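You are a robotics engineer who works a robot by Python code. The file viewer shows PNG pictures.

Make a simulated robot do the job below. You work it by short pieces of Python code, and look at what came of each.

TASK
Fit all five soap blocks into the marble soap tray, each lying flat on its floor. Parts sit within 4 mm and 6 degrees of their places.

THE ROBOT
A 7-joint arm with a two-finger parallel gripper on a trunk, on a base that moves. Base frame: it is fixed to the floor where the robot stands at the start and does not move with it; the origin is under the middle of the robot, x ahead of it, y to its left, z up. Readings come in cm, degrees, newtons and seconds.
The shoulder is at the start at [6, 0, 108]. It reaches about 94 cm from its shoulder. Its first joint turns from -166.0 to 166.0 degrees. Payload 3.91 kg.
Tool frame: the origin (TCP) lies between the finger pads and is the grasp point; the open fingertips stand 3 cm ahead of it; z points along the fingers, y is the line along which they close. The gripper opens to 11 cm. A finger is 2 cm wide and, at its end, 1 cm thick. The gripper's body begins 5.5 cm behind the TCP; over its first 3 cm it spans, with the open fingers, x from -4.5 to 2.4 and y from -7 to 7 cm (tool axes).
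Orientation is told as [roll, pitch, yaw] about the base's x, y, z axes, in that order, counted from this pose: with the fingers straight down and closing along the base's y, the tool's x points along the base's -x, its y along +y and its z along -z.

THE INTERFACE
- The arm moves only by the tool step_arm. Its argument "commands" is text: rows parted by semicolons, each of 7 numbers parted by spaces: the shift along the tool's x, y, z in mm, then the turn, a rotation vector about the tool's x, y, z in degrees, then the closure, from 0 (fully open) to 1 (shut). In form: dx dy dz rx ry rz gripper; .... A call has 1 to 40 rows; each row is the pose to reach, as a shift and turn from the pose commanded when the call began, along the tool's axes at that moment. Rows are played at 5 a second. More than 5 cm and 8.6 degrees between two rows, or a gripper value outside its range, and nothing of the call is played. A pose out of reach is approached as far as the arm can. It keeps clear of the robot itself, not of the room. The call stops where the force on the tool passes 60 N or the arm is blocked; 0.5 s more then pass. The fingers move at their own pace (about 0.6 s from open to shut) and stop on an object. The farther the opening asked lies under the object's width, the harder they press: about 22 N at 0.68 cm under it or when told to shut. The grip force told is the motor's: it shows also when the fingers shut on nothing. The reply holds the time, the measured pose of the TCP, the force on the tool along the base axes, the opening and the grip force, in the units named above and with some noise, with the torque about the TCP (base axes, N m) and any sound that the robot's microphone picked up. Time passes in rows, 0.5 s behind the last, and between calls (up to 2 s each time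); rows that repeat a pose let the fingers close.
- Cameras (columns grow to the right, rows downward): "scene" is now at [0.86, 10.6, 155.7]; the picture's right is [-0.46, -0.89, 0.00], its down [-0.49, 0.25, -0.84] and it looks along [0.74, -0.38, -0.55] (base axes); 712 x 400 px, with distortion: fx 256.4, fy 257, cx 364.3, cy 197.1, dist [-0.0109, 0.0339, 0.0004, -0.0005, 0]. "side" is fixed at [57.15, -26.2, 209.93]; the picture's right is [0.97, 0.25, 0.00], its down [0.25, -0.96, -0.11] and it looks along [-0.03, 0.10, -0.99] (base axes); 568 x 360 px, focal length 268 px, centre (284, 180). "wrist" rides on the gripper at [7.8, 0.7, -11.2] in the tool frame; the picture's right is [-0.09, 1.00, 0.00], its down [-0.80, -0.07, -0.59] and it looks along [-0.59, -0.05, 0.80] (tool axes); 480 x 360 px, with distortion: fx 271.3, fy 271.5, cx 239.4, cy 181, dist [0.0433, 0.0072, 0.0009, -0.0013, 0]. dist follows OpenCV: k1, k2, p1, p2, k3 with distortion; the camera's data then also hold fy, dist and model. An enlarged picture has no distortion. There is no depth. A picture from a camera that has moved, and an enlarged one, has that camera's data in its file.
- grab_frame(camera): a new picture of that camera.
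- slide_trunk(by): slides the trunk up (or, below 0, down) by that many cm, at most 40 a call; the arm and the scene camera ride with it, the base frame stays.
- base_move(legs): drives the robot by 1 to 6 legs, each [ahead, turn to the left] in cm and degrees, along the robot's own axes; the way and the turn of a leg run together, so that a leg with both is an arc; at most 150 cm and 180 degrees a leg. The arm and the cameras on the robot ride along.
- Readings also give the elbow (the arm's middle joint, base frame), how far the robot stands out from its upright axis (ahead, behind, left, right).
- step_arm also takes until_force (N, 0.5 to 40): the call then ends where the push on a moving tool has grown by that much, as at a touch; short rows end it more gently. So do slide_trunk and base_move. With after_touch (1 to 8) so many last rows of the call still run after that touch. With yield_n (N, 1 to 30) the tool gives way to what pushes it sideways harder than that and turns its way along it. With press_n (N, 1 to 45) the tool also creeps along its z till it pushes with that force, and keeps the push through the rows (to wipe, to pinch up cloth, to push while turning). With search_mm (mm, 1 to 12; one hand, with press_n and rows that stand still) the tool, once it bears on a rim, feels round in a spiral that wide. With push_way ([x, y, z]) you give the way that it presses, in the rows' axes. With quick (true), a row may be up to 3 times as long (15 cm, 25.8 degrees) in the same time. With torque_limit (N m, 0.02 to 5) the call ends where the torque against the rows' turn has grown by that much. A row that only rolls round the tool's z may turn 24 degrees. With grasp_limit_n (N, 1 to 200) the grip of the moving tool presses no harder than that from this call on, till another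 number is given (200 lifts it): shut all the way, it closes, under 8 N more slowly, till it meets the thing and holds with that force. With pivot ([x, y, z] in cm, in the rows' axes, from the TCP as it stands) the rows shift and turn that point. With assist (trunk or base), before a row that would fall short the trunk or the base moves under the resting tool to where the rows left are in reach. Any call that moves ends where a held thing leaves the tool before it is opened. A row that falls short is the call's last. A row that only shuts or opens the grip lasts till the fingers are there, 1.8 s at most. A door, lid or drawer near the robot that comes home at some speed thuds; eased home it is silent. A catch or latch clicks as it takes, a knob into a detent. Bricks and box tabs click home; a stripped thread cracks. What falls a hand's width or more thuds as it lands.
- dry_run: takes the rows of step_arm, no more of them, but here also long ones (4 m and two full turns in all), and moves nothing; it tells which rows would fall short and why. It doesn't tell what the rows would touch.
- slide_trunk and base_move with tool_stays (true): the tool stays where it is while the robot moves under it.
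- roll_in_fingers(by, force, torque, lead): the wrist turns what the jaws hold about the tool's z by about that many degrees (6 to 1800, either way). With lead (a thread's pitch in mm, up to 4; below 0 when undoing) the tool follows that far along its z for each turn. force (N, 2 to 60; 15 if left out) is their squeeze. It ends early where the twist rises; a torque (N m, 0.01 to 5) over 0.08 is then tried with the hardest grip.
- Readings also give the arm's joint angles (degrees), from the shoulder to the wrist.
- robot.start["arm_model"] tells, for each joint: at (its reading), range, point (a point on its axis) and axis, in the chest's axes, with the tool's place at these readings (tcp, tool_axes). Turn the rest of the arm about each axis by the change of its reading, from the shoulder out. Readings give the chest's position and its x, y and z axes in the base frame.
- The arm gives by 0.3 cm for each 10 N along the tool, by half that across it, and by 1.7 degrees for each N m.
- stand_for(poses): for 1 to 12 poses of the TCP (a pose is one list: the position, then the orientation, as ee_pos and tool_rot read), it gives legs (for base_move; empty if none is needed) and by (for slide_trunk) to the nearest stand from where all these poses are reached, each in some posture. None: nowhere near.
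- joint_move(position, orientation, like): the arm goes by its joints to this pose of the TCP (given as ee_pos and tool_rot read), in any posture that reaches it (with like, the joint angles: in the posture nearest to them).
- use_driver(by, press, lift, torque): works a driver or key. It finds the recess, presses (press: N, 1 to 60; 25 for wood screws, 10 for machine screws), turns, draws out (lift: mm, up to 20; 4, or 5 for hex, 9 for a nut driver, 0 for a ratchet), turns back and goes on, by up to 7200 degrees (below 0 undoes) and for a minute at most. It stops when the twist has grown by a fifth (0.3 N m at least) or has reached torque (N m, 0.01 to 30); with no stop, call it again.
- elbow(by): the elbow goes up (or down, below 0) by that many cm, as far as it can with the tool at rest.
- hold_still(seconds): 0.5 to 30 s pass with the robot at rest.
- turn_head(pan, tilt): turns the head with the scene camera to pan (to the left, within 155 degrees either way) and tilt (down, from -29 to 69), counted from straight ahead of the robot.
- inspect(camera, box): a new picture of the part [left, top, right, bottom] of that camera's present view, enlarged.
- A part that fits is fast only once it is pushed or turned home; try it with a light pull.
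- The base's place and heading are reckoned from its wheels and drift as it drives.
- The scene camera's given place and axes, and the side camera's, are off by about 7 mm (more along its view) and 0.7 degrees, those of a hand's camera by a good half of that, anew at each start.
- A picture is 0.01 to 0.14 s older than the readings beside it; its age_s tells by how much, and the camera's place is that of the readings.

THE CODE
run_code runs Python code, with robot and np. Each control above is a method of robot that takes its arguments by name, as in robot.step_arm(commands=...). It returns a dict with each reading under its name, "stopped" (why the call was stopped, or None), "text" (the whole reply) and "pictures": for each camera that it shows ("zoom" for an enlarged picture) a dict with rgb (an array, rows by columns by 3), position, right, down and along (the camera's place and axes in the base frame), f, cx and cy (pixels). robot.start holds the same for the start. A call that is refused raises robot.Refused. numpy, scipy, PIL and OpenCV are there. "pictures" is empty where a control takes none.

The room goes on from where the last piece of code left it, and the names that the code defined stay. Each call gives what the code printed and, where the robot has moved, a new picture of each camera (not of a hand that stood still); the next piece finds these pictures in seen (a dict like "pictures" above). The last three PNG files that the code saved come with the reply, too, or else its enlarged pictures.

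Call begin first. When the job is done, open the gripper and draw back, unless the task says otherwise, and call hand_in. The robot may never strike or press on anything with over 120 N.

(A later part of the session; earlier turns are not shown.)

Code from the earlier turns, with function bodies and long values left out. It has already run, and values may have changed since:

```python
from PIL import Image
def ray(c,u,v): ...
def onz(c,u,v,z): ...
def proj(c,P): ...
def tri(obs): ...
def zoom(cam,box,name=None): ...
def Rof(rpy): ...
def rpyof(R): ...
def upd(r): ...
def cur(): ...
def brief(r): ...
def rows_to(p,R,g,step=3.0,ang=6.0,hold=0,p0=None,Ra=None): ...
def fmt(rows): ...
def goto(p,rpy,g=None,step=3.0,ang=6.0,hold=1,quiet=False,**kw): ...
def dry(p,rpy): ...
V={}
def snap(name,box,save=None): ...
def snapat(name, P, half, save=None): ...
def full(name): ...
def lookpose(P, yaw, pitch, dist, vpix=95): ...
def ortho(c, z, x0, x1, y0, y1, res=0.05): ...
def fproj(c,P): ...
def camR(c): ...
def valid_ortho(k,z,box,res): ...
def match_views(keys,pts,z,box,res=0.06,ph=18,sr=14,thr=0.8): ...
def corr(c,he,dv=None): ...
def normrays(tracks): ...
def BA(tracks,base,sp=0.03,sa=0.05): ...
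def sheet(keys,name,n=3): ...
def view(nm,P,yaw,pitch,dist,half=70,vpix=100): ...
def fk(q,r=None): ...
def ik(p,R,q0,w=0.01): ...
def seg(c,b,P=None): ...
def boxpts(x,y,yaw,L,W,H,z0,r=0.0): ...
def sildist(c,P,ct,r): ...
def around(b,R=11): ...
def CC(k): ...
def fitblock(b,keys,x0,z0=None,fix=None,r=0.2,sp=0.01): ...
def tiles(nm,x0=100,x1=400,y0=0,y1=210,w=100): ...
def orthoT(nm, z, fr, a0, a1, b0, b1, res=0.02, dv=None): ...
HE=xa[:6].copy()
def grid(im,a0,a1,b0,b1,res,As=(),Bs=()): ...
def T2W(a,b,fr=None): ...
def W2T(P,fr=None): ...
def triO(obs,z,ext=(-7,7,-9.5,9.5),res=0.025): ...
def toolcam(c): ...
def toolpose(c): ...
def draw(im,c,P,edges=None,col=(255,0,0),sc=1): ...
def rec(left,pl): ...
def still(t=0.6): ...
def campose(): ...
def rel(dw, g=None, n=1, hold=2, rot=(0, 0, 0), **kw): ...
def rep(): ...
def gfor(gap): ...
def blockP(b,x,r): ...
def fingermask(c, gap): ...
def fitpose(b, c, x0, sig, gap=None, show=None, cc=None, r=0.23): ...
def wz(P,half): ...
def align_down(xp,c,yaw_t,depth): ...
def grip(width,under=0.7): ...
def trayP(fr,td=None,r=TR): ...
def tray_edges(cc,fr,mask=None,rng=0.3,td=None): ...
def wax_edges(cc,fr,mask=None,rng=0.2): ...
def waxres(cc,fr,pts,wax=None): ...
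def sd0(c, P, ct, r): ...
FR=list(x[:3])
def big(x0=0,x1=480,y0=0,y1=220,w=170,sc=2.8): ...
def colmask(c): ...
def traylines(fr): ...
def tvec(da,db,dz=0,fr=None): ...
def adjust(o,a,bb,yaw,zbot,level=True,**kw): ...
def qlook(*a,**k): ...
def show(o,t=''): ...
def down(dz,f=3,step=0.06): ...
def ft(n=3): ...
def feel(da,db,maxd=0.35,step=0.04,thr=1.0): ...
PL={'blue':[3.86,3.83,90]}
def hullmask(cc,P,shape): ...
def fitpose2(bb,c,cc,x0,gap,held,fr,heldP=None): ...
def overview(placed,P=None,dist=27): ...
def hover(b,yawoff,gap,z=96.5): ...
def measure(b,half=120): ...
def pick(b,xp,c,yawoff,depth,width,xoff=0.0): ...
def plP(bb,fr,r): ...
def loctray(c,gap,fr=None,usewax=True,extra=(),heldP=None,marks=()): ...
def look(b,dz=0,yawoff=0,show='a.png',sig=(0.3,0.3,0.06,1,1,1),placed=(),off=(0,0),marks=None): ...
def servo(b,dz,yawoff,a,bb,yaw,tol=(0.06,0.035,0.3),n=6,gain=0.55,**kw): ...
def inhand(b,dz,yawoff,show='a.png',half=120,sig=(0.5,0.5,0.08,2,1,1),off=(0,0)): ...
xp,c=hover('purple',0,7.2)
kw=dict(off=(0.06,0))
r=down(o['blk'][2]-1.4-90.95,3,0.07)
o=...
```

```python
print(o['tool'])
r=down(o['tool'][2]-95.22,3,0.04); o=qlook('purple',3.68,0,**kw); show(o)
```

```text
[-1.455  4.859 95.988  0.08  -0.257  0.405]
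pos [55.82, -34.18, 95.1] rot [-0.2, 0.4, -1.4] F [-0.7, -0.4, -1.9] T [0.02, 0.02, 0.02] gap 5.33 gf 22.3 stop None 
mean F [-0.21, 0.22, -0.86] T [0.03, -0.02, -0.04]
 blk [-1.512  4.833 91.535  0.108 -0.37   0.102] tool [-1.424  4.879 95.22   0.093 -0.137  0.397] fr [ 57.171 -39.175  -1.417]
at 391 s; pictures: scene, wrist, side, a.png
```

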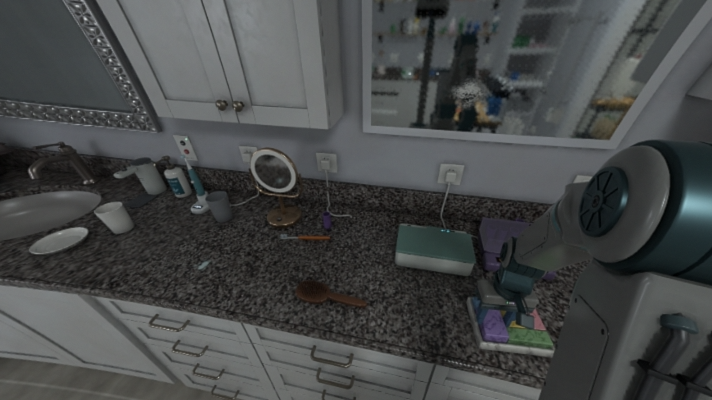

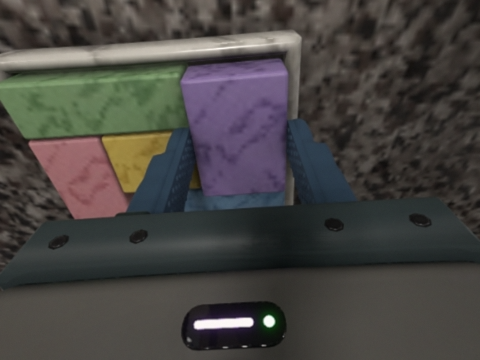

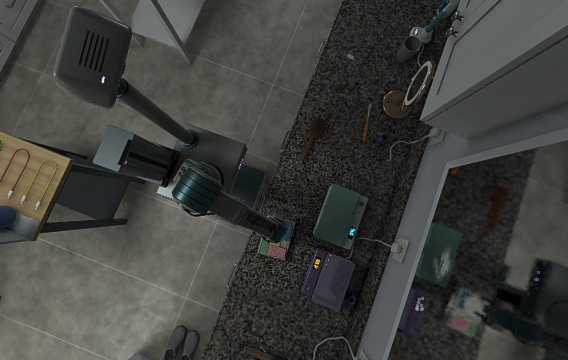

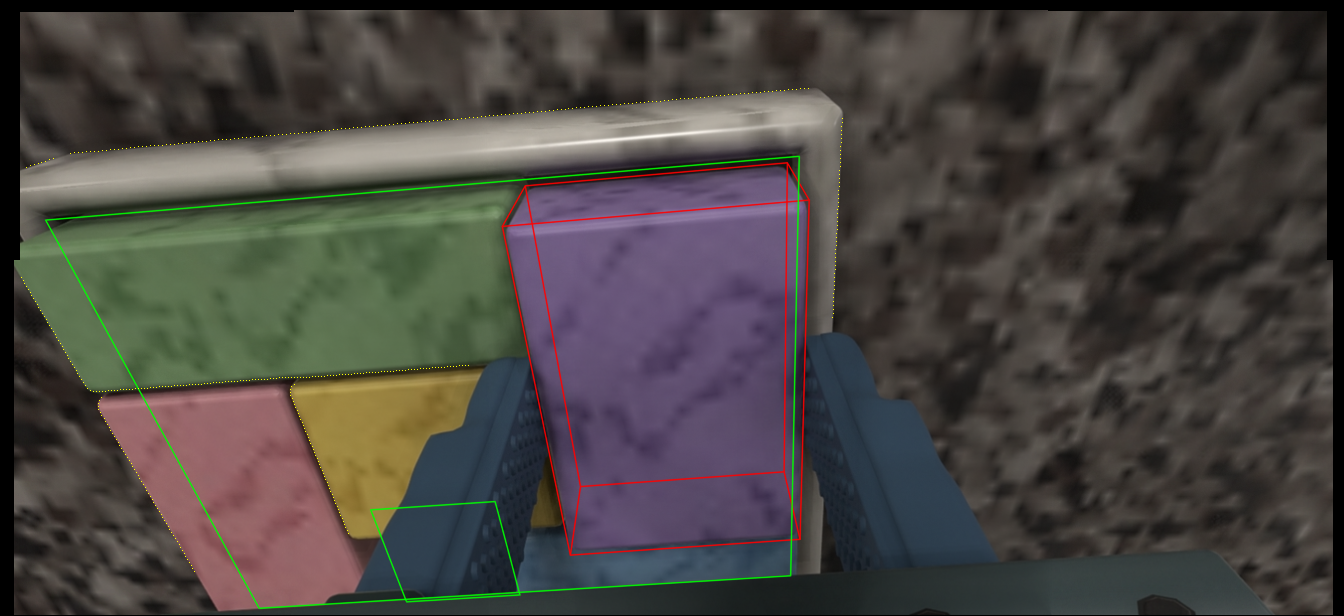

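```python
r=rel([0,0,0],g=gfor(5.85),hold=4); print(r['text'])
r=rel([0,0,3],n=8,hold=0); brief(r)
PL['purple']=[-1.52,4.84,0.1]
rel([0,0,6],n=3,hold=0)
o=overview(['blue','pink','yellow','green','purple'])
```

```text
clock: 392.0
ee_pos: [55.83, -34.18, 95.09]
tool_rot: [-0.2, 0.4, -1.4]
wrist_force: [-0.3, 0.0, -0.1]
mean force: [0.15, -0.03, -0.16]
torque: [0.01, 0.0, 0.02]
finger_gap: 5.84
gripper_force: 0.0
joint angles: [9.8, 17.5, -2.7, 129.7, 1.0, 33.2, -17.8]
elbow: [35.04, -26.61, 143.1]
joints allow a turn about the tool's z of: [250.0, -220.0]
trunk travel left (down, up): [-52.4, 8.6]
robot x, y, heading: [14.35, -22.19, -5.8]
stands out: [47.8, 25.7, 25.8, 25.8]
chest position: [14.77, -22.06, 107.93]
chest axes: [[0.9947, -0.1029, 0.0], [0.1029, 0.9947, 0.0], [0.0, 0.0, 1.0]]
head pan, tilt: [10.1, 34.9]
pos [55.99, -34.3, 98.19] rot [-0.2, 0.4, -1.4] F [0.4, -0.5, 0.2] T [0.02, -0.02, -0.04] gap 5.84 gf 0.0 stop None 
tray [ 57.201 -39.247  -1.364  -0.089  -0.033   0.01 ] n 394 33 {} sd [0.03  0.039 0.028 0.008]
tool in tray [  3.465  -0.337 105.002   0.098  -0.015  19.975]
   n 129 sd [0.007 0.007 0.027 0.129]
  blue in tray [ 3.872  3.828 90.733 90.169  0.    -0.002]
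   n 154 sd [0.005 0.01  0.031 0.121]
  pink in tray [ 1.665 -5.541 90.745  0.01  -0.    -0.   ]
   n 190 sd [0.005 0.005 0.024 0.155]
  yellow in tray [  0.007  -0.73   90.719 -89.78    0.     -0.001]
   n 171 sd [0.006 0.006 0.022 0.081]
  green in tray [-3.814 -2.81  90.726 89.952  0.     0.   ]
   n 192 sd [0.005 0.01  0.03  0.111]
  purple in tray [-1.536  4.788 90.785 -0.018 -0.002  0.001]
at 396 s; pictures: scene, wrist, side, a.png, b.png
```

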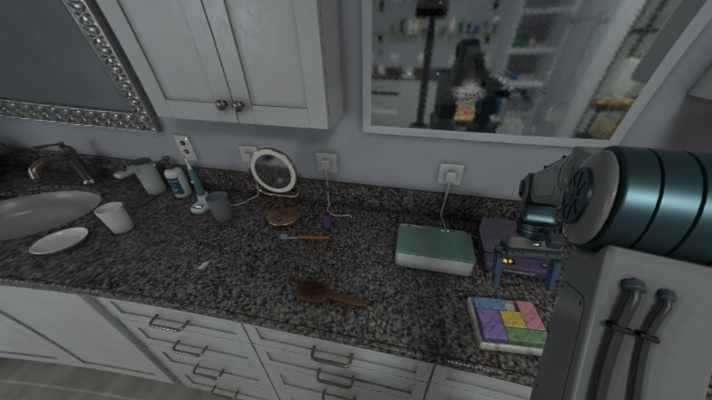

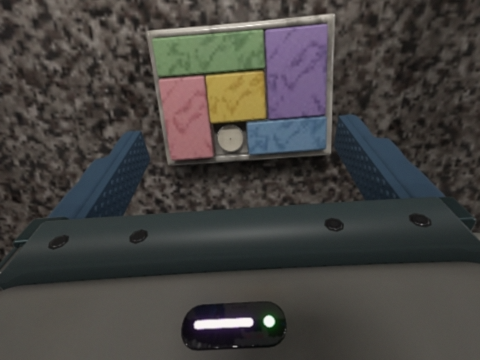

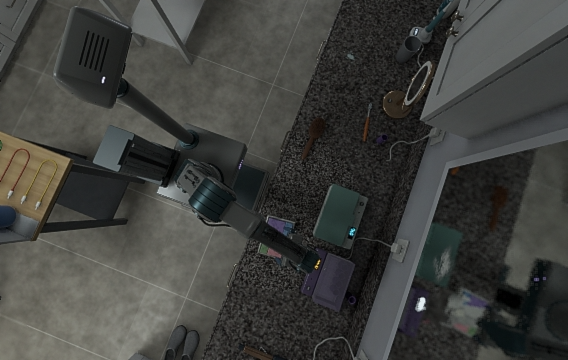

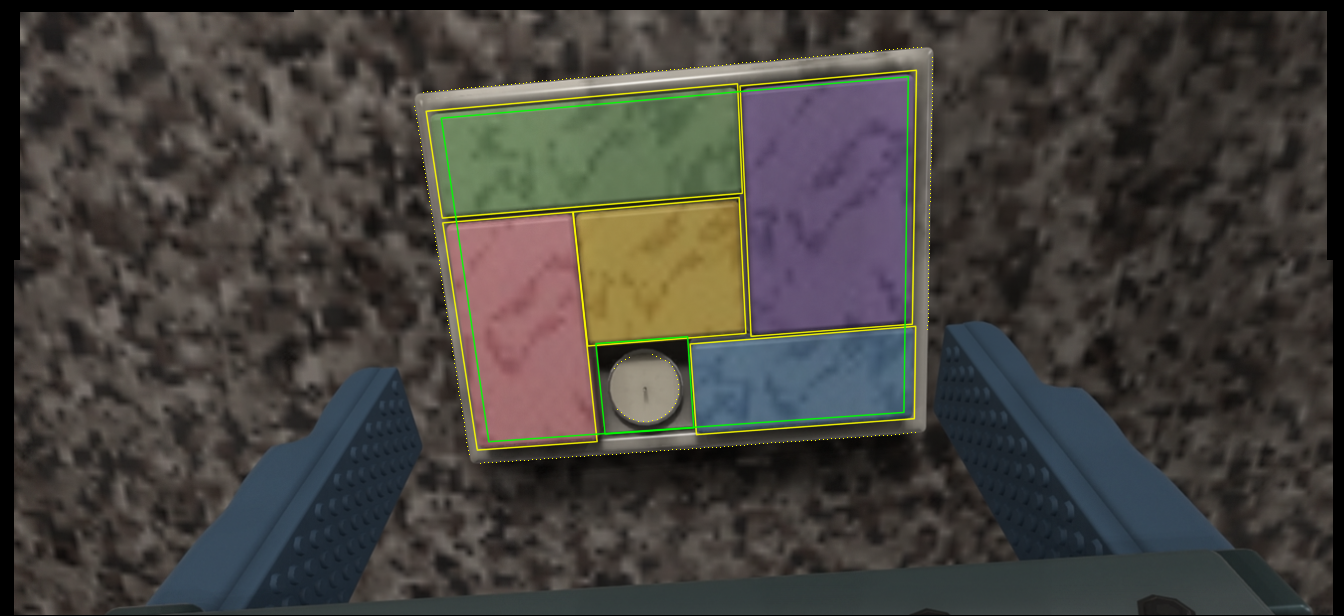

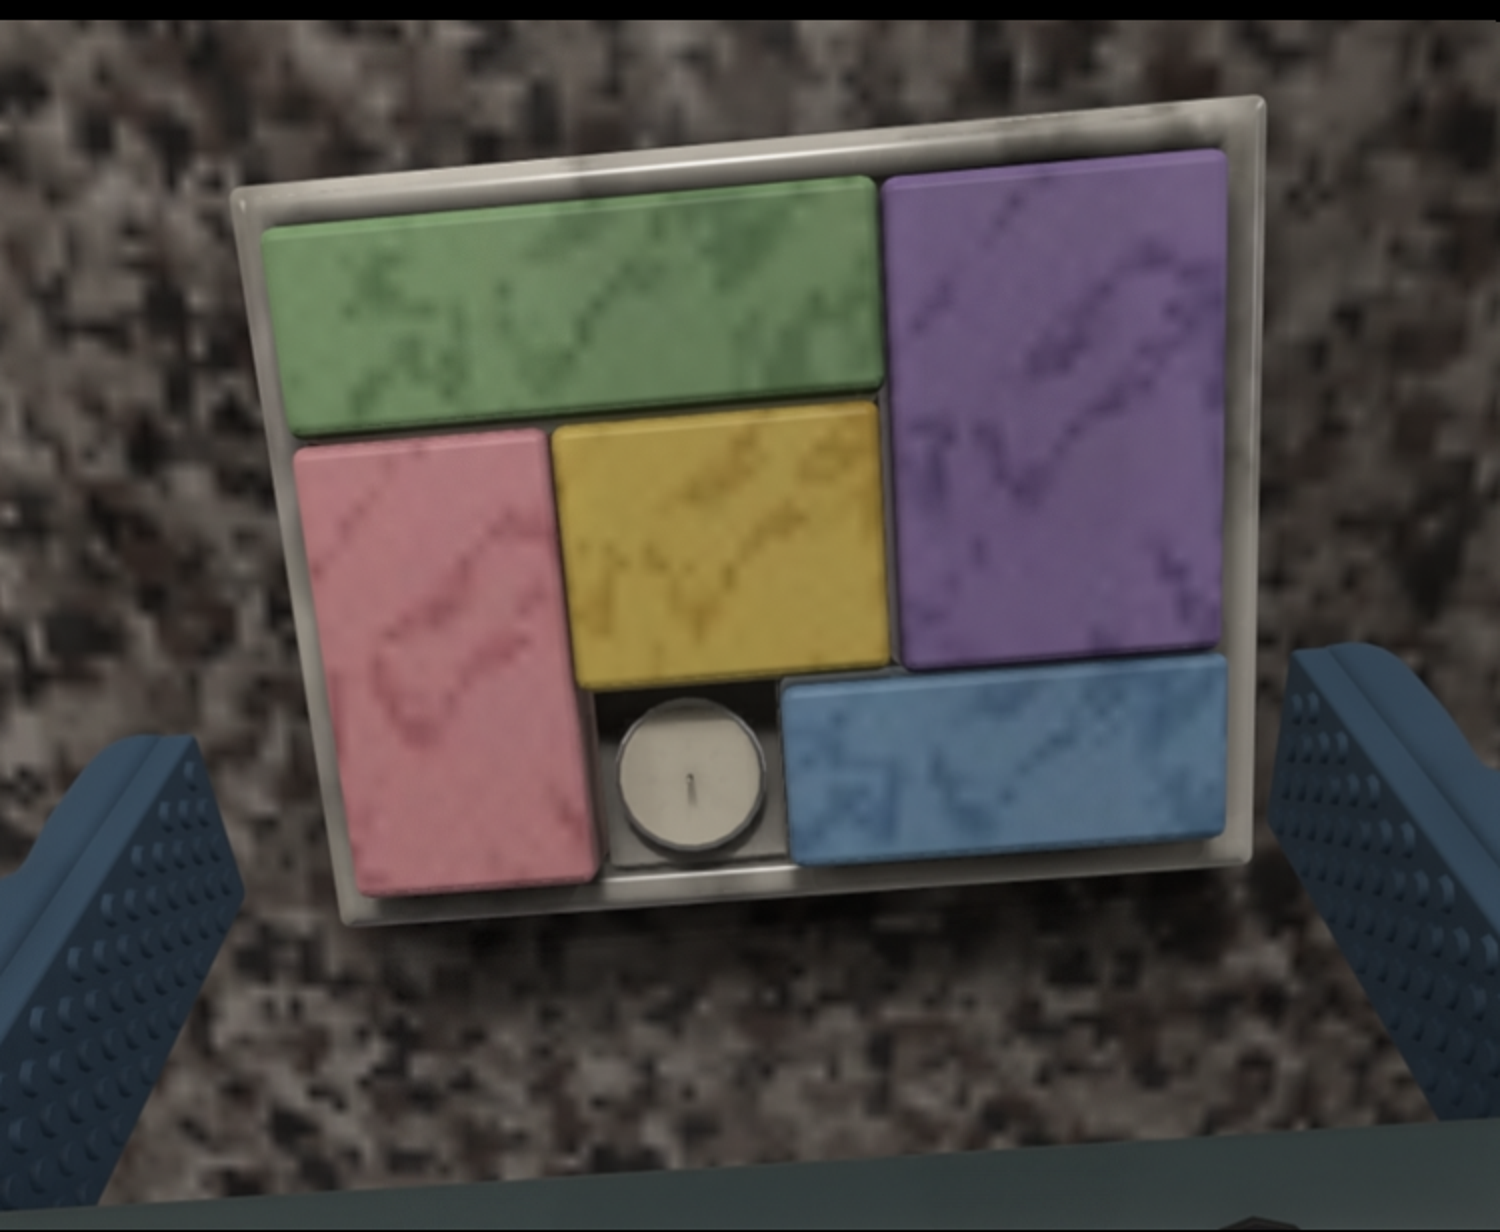

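```python
for k in PL: PL[k]=[o[k][0],o[k][1],o[k][3]]
view('f0',list(T2W(0,0))+[91],-1.4,-28,30,105,vpix=110)
cc=corr(V['f0'],HE); Image.fromarray(V['f0']['rgb']).resize((1200,895),Image.BICUBIC).save('c.png')
o2=look(None,placed=list(PL),show='x.png')
goto([50,-42,112],[0,0,0],g=0,quiet=True,hold=0)
r=goto([48,-58,120],[0,0,-10],g=0,hold=3); print(r['elbow'])
still(2)
z=zoom('scene',[455,280,570,365],'a.png')
z=zoom('side',[230,60,440,360],'b.png')
Image.open('c.png').save('d.png')
```

```text
f0 [ 46.4 -39.2 104.1] would fall short: row 7 (row 7: joint 4 at its end (1 is at the shoulder); short by 0.9 cm and 3.0 degrees; the last pose is in reach with the trunk moved by -5.0 cm; with assist the robot looks for a place from which the rows are in reach)
Traceback (most recent call last):
  File "code61", line 4, in <module>
    cc=corr(V['f0'],HE); Image.fromarray(V['f0']['rgb']).resize((1200,895),Image.BICUBIC).save('c.png')
            ~^^^^^^
KeyError: 'f0'
at 396 s; pictures: scene, wrist, side
```

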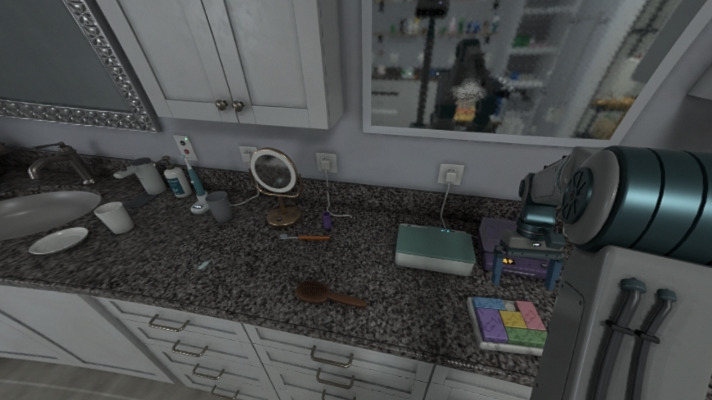

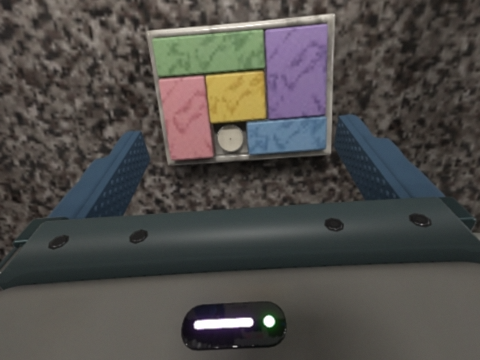

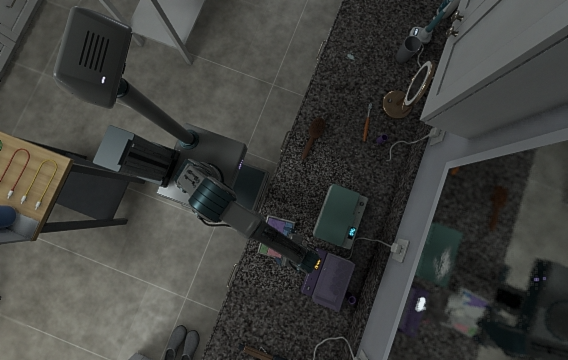

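```python
if view('f0',list(T2W(0,0))+[91],-65,-27,32,105,vpix=110):
    Image.fromarray(V['f0']['rgb']).resize((1200,895),Image.BICUBIC).save('c.png')
p,R=cur(); goto([p[0],p[1],114],[0,0,-30],g=0,quiet=True,hold=0)
r=goto([48,-60,120],[0,0,-20],g=0,hold=3); print(r['elbow'])
still(2)
z=zoom('scene',[455,280,570,365],'a.png')
z=zoom('side',[230,60,440,360],'b.png')
```

```text
pos [47.92, -60.14, 120.15] rot [-0.2, 0.1, -20.4] F [-0.9, -0.2, 0.1] T [-0.01, -0.02, -0.03] gap 10.99 gf 0.1 stop None 
[31.62, -29.14, 143.94]
at 406 s; pictures: scene, wrist, side, c.png, a.png, b.png
```

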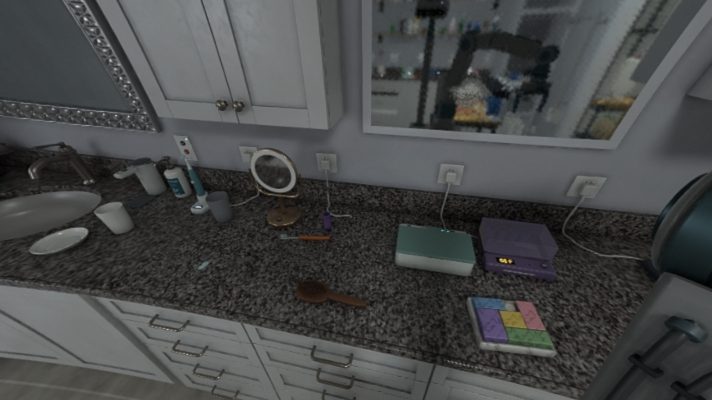

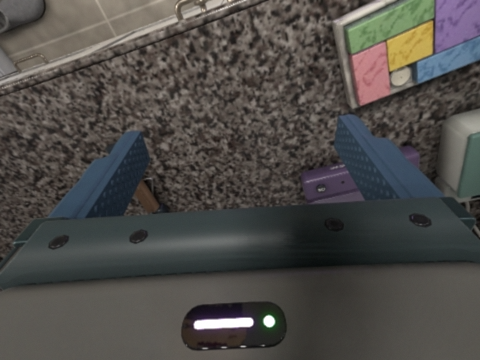

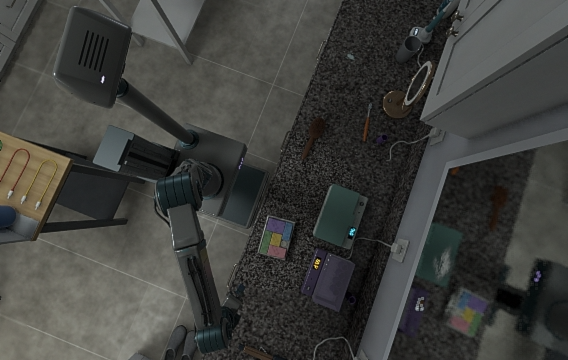

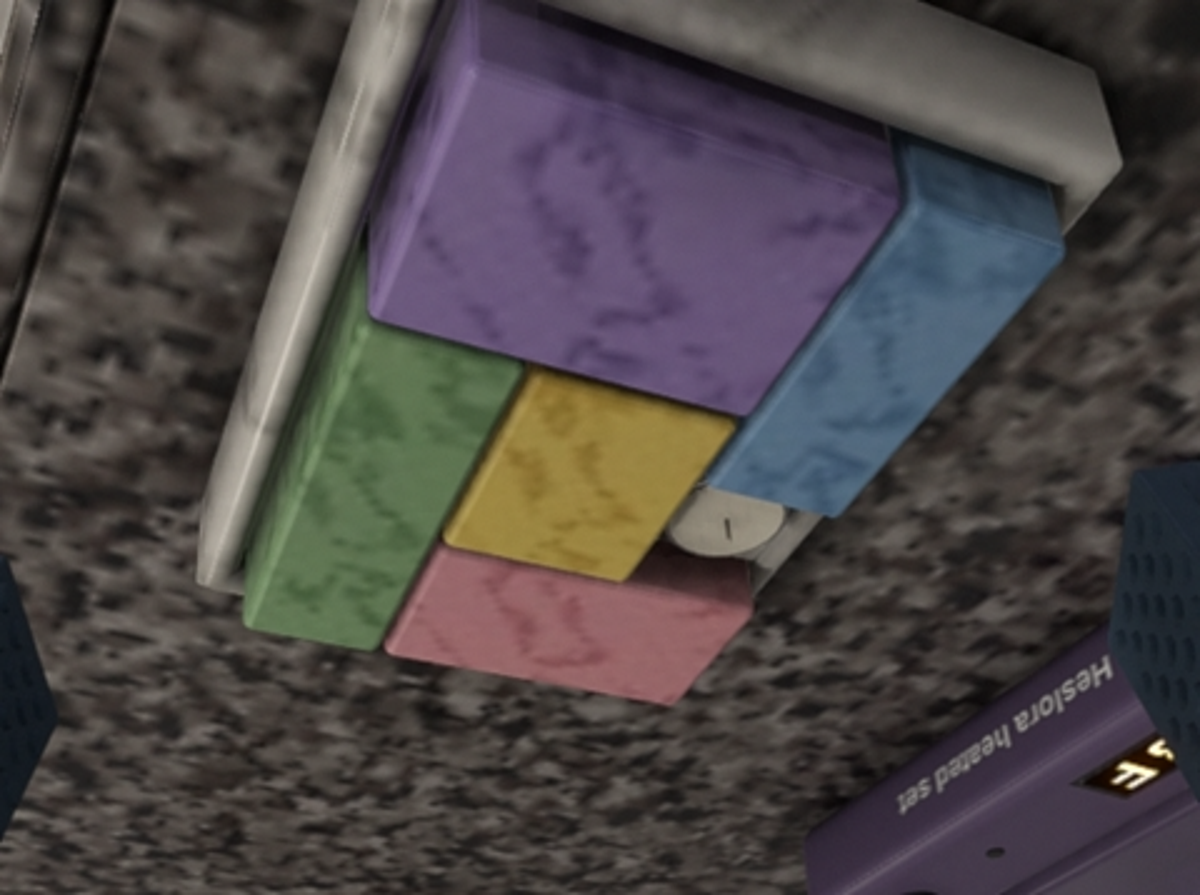

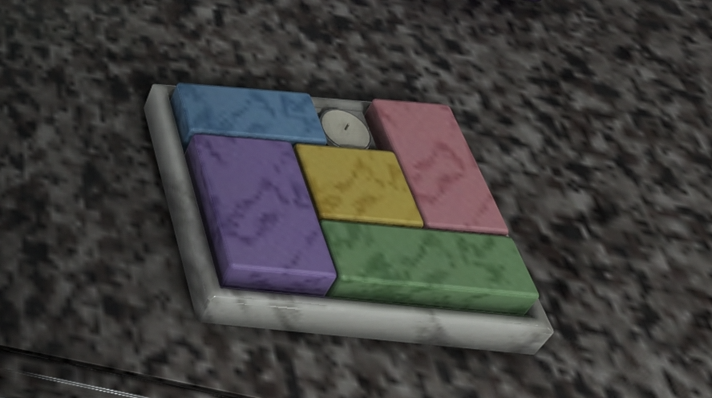

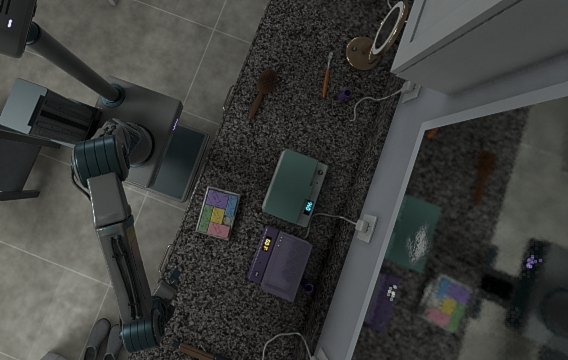

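Request:
hand_in()

```text
Handed in.
```

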